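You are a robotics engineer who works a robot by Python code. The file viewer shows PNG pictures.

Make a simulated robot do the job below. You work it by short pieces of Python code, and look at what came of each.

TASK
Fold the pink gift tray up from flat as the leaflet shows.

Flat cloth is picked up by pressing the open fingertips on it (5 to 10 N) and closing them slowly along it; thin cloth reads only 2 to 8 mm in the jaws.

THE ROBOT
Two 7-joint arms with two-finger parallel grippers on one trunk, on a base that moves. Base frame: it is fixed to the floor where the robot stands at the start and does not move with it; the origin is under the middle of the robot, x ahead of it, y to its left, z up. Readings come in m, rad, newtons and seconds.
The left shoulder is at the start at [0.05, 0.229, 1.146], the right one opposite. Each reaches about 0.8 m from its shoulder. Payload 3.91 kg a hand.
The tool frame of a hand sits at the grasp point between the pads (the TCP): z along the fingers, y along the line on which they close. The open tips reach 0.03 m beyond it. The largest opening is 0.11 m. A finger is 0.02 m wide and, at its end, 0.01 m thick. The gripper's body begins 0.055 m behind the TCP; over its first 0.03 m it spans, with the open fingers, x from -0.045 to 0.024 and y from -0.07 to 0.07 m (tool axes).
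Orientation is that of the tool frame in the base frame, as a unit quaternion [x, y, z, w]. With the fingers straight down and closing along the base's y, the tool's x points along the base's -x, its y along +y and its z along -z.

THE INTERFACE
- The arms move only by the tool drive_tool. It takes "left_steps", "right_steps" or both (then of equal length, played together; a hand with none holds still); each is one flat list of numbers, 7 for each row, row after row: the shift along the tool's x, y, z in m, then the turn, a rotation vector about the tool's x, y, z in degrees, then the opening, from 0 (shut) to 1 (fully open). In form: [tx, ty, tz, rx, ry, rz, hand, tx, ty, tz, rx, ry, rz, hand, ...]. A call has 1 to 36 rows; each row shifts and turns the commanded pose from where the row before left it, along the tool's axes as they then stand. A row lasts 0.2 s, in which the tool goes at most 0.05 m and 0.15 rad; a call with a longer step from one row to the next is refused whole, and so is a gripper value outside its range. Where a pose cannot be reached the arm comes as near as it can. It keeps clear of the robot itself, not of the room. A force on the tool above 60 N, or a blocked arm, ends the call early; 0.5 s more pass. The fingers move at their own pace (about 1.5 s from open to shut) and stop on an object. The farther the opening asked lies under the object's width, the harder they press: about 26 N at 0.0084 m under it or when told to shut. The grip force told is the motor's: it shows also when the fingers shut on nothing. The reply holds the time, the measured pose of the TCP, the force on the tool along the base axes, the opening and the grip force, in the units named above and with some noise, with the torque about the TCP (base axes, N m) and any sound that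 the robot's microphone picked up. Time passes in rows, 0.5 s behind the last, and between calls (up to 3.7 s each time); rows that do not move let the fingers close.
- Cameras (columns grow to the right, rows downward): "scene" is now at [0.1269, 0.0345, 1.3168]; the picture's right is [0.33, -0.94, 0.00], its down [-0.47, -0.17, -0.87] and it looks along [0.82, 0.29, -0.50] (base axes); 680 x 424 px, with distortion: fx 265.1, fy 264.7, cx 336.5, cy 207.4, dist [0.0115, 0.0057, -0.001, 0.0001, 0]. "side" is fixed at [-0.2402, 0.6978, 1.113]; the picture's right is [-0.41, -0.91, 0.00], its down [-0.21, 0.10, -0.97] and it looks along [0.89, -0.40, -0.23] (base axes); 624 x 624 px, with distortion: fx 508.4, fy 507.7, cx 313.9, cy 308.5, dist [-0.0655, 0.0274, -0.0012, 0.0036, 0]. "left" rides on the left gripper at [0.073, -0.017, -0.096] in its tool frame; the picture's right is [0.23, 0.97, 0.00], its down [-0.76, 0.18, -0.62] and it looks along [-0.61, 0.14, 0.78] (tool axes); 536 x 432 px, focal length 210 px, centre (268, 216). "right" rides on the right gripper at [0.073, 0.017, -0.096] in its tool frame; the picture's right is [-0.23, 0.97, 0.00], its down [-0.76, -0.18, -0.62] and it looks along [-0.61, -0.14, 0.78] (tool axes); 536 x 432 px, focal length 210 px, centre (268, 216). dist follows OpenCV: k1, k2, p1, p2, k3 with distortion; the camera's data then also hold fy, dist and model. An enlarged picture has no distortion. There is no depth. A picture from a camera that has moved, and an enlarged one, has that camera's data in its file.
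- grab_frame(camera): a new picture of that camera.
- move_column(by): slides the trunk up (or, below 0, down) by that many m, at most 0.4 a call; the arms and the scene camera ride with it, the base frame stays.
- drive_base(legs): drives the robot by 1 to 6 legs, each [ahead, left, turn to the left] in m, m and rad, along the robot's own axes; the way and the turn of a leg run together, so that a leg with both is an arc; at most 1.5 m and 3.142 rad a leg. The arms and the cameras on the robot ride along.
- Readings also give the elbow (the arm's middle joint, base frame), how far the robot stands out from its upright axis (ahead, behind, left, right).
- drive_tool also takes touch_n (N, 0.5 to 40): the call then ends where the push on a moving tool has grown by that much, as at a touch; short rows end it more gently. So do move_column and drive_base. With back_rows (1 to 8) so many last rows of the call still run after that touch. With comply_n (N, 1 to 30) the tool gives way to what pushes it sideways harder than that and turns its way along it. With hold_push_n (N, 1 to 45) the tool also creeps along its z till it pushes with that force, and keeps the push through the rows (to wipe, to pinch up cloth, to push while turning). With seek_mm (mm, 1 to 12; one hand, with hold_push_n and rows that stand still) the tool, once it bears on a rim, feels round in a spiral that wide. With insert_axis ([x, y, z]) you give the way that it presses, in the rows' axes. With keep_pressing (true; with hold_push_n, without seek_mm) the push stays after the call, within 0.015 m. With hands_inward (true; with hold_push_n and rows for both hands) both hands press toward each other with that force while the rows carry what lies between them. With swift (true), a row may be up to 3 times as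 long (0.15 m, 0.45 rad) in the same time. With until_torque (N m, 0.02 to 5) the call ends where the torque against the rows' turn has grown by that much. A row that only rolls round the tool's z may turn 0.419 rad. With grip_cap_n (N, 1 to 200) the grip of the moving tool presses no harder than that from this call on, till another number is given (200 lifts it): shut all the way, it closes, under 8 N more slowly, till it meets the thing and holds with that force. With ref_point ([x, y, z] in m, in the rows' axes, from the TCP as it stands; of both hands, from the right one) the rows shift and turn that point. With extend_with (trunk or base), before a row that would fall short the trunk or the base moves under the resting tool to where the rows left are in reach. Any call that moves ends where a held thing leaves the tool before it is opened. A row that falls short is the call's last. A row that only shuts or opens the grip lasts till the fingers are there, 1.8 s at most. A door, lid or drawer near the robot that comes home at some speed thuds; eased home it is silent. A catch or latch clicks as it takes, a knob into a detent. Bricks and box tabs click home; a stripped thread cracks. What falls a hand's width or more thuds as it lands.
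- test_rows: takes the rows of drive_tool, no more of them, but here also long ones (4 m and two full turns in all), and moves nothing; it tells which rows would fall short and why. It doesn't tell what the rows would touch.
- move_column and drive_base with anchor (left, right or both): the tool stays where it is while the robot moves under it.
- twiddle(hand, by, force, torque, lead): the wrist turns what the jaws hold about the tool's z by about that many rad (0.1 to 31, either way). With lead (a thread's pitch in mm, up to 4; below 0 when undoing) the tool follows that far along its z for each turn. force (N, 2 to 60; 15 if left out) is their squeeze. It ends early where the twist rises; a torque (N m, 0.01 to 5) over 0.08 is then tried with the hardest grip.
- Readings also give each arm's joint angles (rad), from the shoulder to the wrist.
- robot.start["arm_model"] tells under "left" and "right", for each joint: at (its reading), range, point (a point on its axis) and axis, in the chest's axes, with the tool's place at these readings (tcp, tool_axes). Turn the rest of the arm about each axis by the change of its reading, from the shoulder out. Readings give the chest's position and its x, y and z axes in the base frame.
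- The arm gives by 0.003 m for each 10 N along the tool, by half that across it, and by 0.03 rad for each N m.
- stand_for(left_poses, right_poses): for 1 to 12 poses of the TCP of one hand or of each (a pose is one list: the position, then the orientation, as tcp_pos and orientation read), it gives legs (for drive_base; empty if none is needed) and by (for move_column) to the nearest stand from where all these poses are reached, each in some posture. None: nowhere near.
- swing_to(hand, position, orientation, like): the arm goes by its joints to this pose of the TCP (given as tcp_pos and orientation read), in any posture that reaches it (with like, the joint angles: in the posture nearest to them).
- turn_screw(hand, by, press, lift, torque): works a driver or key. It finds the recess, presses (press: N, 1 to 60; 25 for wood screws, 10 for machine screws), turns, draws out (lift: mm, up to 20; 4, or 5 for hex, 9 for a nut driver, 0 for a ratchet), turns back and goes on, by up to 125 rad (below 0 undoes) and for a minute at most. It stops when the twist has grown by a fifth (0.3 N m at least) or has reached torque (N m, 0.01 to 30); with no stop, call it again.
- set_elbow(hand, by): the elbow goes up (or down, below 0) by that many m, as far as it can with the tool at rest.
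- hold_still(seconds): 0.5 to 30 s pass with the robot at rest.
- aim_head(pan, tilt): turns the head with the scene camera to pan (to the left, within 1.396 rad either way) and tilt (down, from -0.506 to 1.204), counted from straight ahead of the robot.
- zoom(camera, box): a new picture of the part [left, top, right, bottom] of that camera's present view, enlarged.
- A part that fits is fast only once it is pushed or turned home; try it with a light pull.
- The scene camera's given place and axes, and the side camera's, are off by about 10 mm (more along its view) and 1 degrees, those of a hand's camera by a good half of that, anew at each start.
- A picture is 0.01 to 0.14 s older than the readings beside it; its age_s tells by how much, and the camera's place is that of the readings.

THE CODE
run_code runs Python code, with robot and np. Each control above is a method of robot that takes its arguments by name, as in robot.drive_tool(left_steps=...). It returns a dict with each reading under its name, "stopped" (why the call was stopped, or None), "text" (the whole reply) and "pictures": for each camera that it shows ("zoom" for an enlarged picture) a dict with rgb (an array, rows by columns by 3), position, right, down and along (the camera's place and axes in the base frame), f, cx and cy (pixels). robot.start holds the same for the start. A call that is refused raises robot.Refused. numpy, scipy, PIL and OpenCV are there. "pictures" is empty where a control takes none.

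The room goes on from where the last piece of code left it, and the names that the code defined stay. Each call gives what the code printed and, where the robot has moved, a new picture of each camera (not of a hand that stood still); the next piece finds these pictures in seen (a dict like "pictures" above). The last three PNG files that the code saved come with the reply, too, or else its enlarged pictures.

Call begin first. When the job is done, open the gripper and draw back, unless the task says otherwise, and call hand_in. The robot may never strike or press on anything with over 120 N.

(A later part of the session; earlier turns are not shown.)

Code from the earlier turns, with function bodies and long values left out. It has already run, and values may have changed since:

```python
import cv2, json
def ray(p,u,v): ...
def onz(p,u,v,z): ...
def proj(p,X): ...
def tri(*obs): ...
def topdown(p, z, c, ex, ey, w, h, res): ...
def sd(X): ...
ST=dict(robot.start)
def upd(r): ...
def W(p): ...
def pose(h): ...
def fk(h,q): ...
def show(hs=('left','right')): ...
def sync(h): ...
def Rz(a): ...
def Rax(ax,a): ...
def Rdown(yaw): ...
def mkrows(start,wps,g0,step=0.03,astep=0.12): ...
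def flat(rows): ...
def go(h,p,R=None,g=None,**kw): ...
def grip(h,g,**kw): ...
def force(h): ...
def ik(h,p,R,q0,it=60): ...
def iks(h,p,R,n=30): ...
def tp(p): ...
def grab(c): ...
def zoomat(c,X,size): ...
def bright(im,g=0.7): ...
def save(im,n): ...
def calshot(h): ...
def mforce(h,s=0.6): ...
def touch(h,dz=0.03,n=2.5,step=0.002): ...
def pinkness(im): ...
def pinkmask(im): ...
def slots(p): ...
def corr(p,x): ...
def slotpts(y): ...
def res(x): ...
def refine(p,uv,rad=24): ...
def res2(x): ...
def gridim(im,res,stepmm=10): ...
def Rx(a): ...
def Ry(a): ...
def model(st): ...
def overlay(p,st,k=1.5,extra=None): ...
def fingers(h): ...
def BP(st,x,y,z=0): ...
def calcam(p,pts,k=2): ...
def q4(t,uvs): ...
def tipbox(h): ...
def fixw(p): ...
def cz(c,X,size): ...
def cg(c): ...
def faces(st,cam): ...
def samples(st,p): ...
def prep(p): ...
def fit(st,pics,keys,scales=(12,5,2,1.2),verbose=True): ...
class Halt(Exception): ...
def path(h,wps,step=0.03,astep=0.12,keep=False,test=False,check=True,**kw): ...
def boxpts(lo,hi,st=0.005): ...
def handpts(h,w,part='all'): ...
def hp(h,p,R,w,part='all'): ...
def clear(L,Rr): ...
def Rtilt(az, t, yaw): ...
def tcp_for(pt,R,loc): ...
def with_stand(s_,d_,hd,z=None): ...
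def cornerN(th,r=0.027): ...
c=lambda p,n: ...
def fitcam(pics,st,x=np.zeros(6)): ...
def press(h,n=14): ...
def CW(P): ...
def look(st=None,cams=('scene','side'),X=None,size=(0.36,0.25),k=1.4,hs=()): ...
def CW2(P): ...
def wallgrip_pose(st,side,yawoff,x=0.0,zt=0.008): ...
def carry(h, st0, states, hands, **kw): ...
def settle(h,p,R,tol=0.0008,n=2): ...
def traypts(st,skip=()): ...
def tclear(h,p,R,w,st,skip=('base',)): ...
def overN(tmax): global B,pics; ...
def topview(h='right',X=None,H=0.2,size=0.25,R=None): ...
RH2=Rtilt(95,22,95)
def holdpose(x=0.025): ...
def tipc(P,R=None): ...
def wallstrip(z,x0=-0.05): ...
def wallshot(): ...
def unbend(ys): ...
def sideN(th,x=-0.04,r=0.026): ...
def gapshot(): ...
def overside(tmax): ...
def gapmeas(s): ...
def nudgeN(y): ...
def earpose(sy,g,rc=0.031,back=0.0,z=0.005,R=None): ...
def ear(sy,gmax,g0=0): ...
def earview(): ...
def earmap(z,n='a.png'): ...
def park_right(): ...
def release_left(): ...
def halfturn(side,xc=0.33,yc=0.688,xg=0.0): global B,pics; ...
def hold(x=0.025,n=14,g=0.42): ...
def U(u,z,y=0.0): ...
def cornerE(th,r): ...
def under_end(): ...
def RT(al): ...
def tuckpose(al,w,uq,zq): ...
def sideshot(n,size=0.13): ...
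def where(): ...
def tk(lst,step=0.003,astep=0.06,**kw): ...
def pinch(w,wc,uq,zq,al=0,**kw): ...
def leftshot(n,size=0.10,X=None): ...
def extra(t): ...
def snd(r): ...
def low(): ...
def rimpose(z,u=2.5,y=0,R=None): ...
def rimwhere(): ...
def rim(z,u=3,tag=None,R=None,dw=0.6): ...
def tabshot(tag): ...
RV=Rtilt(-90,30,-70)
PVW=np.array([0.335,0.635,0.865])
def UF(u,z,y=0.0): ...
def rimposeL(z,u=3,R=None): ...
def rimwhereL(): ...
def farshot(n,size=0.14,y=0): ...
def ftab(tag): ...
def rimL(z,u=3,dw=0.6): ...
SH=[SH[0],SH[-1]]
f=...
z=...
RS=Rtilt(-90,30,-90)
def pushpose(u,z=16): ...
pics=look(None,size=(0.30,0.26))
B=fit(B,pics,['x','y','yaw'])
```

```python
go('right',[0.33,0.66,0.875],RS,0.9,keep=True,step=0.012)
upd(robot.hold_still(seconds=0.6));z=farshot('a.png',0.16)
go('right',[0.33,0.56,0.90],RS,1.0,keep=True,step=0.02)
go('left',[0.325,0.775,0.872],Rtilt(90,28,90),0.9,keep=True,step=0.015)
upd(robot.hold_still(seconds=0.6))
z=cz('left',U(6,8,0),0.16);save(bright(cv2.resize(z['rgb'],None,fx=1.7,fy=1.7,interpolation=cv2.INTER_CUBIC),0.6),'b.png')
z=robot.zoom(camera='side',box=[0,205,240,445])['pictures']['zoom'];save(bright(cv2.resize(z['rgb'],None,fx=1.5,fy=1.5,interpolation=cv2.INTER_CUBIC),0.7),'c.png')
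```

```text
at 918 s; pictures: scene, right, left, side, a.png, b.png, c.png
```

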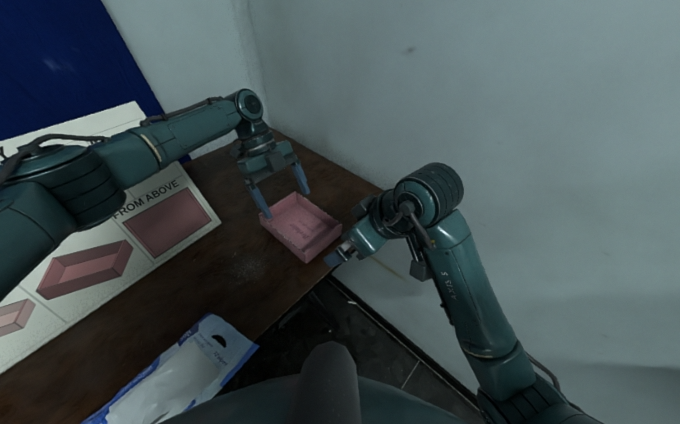

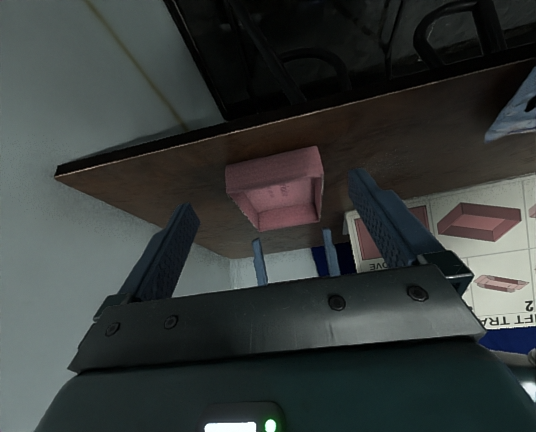

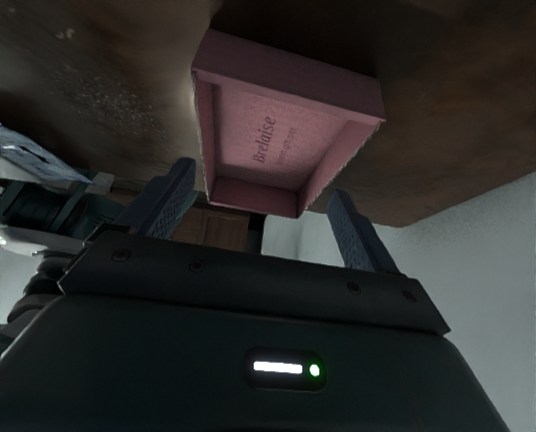

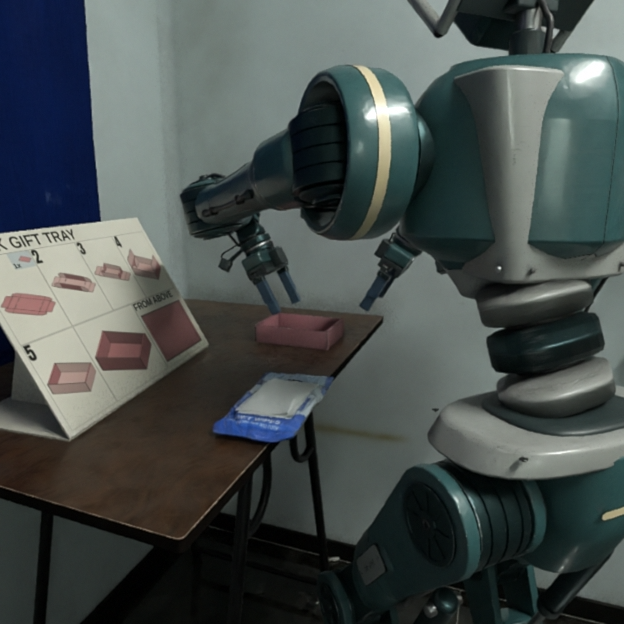

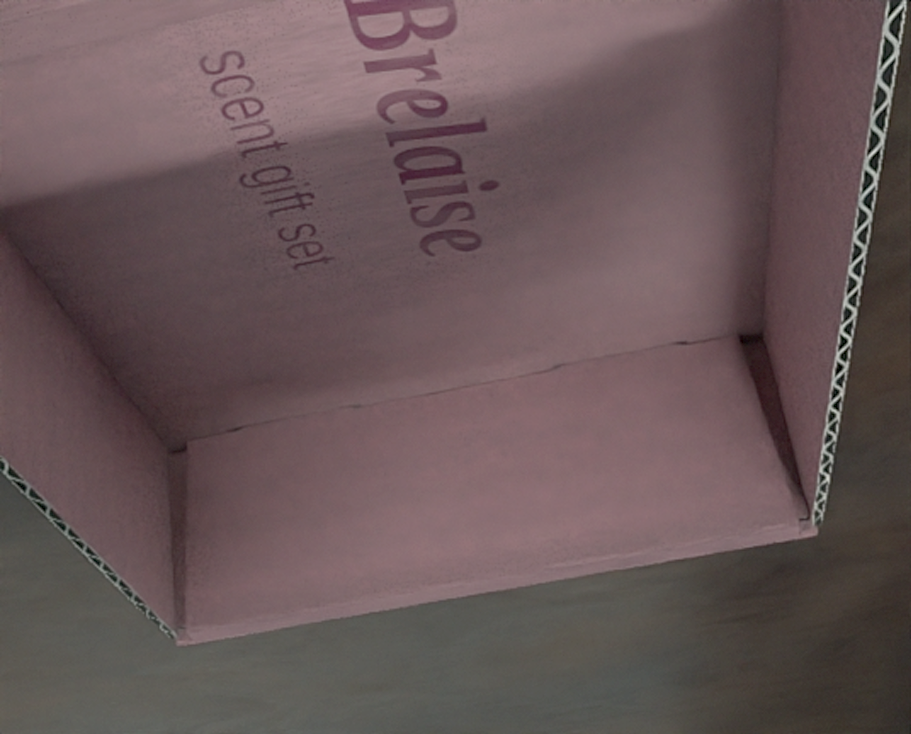

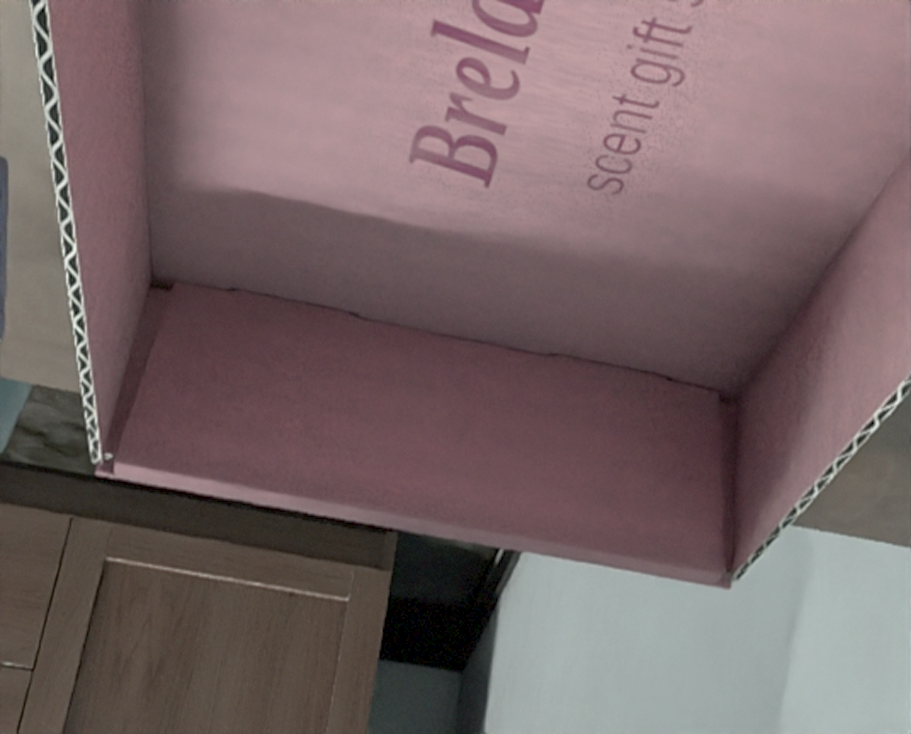

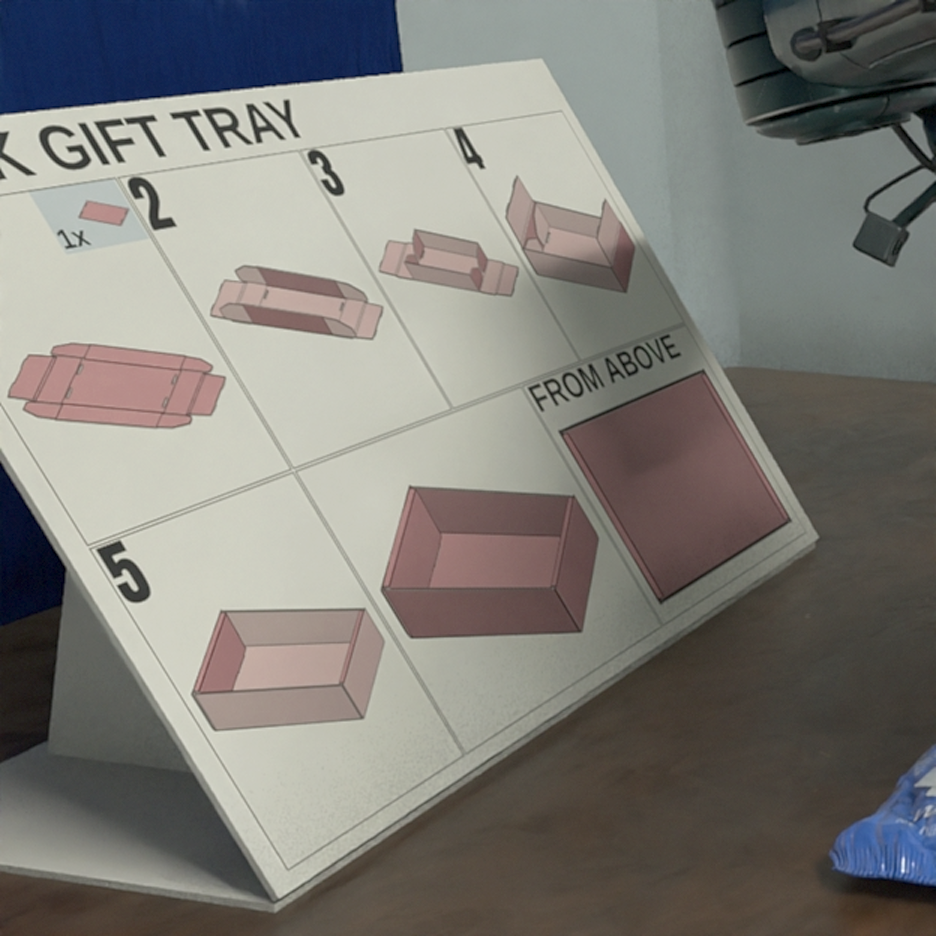

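```python
go('left',[0.325,0.775,0.95],Rtilt(90,22,90),1.0,keep=True,step=0.02)
go('left',[0.20,0.70,1.02],Rtilt(90,15,90),1.0,keep=True,step=0.025)
go('right',[0.36,0.50,0.95],RS,1.0,keep=True,step=0.02)
upd(robot.hold_still(seconds=20));snd(ST);show()
pics=look(None,size=(0.30,0.26));Bf=fit(B,pics,['x','y','yaw','wN','wP','oL','oR'])
```

```text
right hand would fall short: row 5 (row 5: joint 6, 7 at its end (1 is at the shoulder); short by 0.01 m and 0.0 rad; another posture of the arm reaches the last pose; with extend_with the robot looks for a place from which the rows are in reach)
Traceback (most recent call last):
  File "code105", line 3, in <module>
    go('right',[0.36,0.50,0.95],RS,1.0,keep=True,step=0.02)
    ~~^^^^^^^^^^^^^^^^^^^^^^^^^^^^^^^^^^^^^^^^^^^^^^^^^^^^^
  File "code9", line 41, in go
    def go(h,p,R=None,g=None,**kw): return path(h,[(p,R,g)],**kw)
                                           ~~~~^^^^^^^^^^^^^^^^^^
  File "code25", line 12, in path
    if 'every row is in reach' not in t: print(t);raise Halt('reach')
                                                  ^^^^^^^^^^^^^^^^^^^
Halt: reach
at 921 s; pictures: scene, left, side
```

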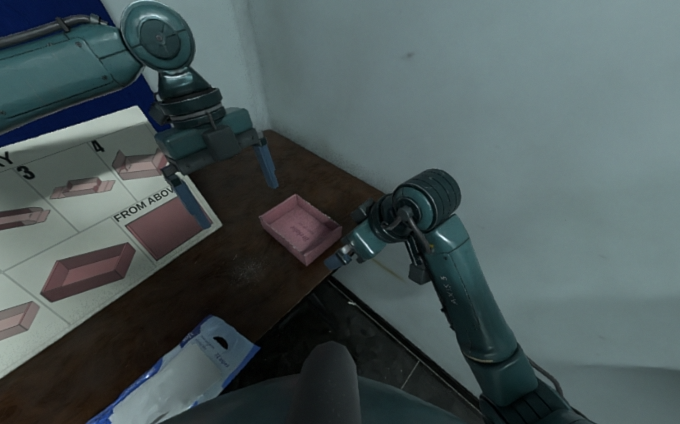

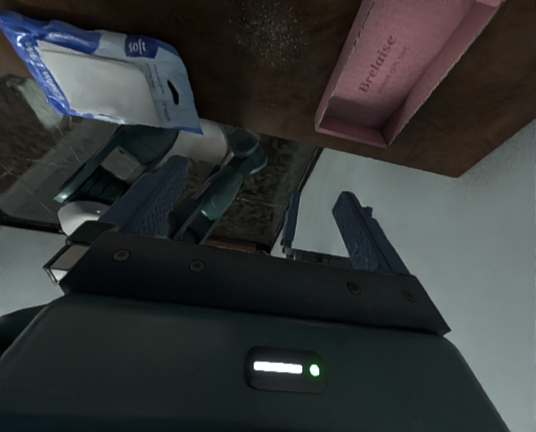

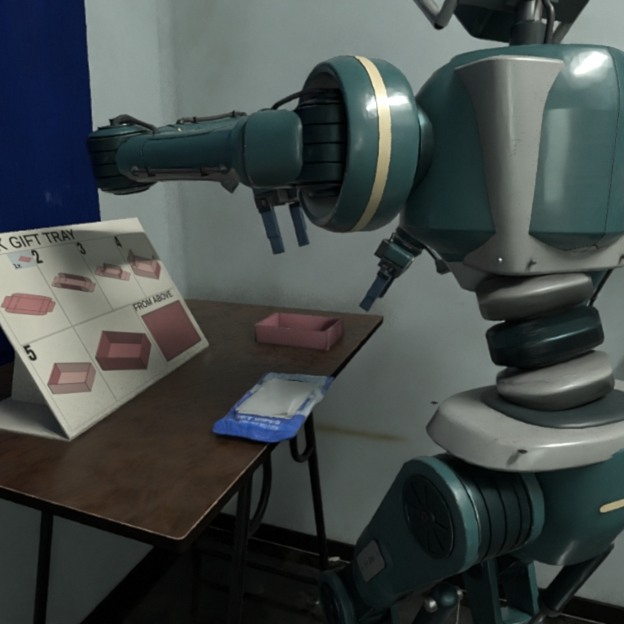

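```python
go('right',[0.345,0.525,0.925],Rtilt(-90,34,-75),1.0,keep=True,step=0.02)
upd(robot.hold_still(seconds=20));snd(ST);show()
pics=look(None,size=(0.30,0.26));Bf=fit(B,pics,['x','y','yaw','wN','wP','oL','oR'])
```

```text
left p [0.2006 0.7001 1.0221] z [ 0.006 -0.261 -0.965] y [1.    0.002 0.006] F [ 0.4  0.5 -0.2] w 0.11 gf 0.1 elb [-0.085  0.822  1.143] q [ 1.54  0.81 -1.34  1.82  1.86 -1.69 -1.22]
right p [0.3436 0.5234 0.9271] z [ 0.002  0.562 -0.827] y [-0.965 -0.217 -0.149] F [-0.9 -0.1  0.6] w 0.1097 gf 0.0 elb [0.309 0.212 0.866] q [ 0.38  0.19 -0.43  2.22 -2.57  1.84  2.79]
t 942.3 stopped None
{'x': 0.3313, 'y': 0.7302, 'yaw': 90.1, 'wN': 92.2, 'wP': 88.4, 'eRP': 90.0, 'eRN': 90.0, 'eLN': 90.0, 'eLP': 90.0, 'oL': 90.0, 'sL': 90.0, 'iL': 90.0, 'oR': 91.2, 'sR': 90.0, 'iR': 90.0} med 0.4 n 423
at 942 s; pictures: scene, right, side, a.png, b.png
```

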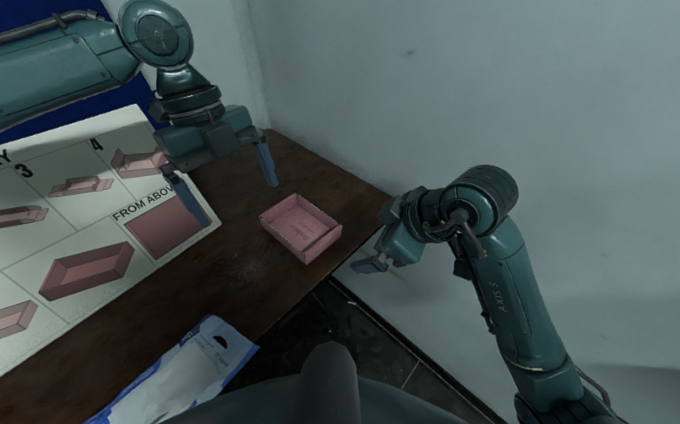

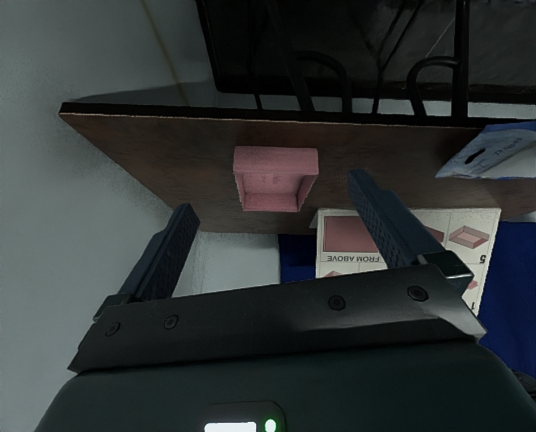

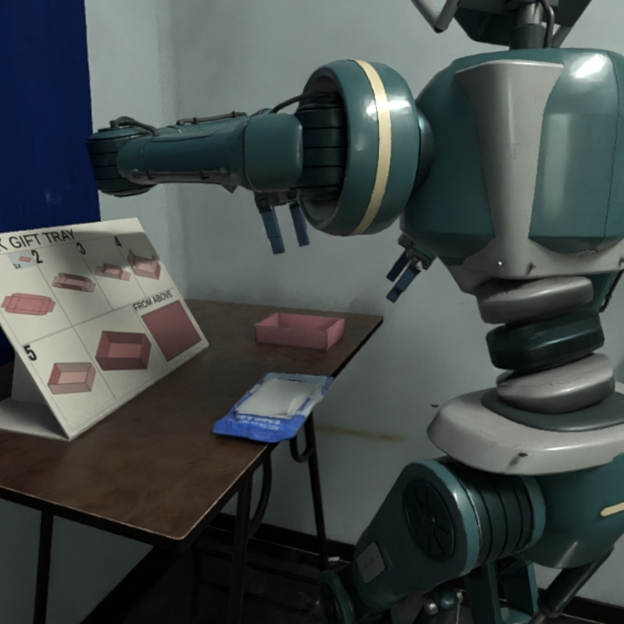

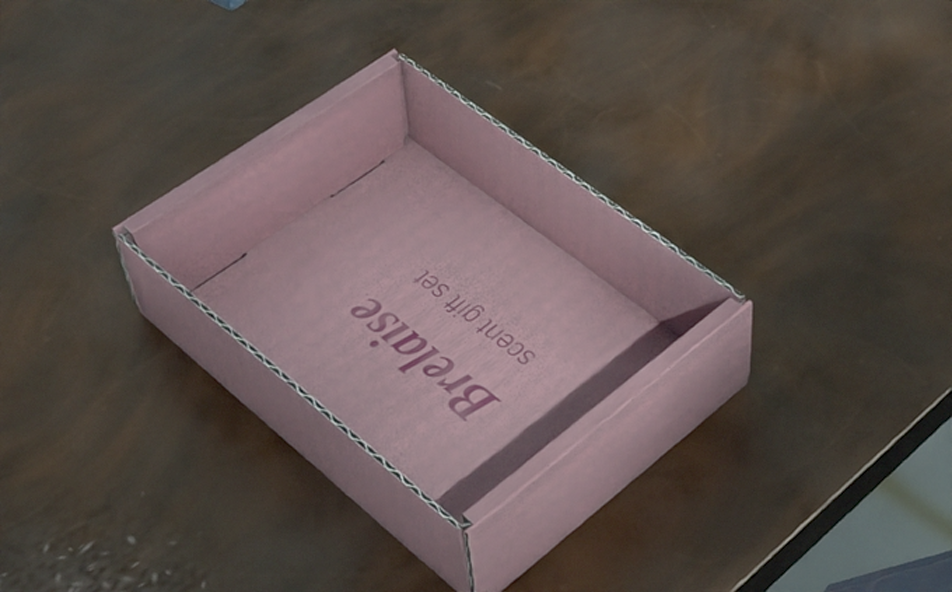

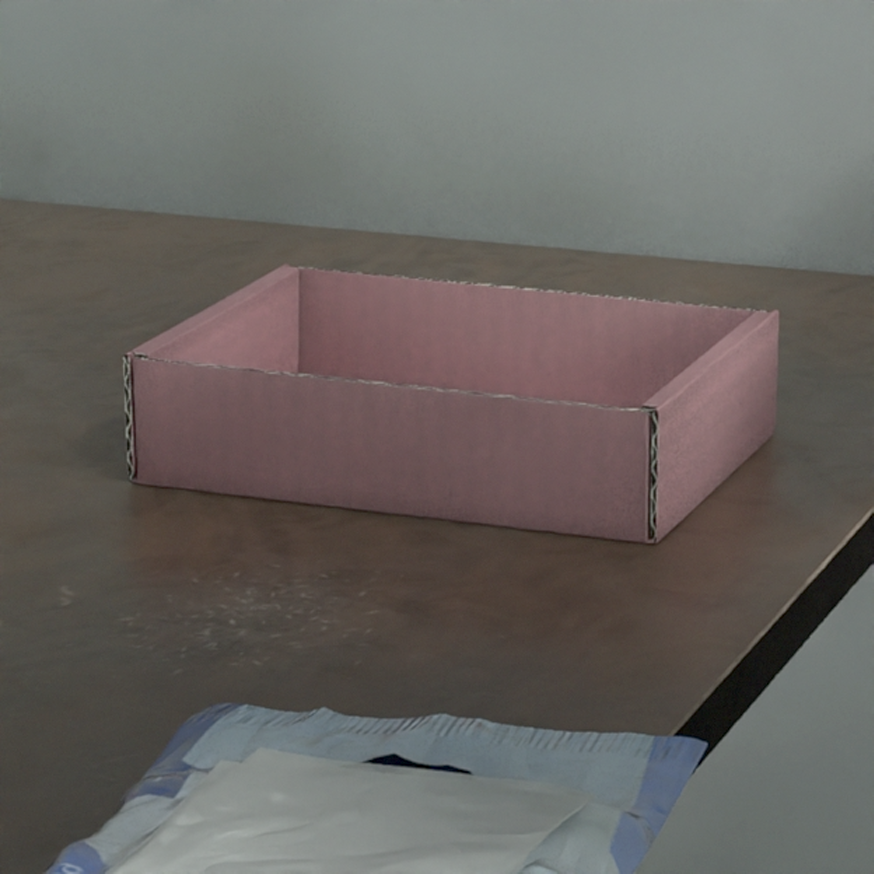

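Request:
hand_in()

```text
Handed in.
```

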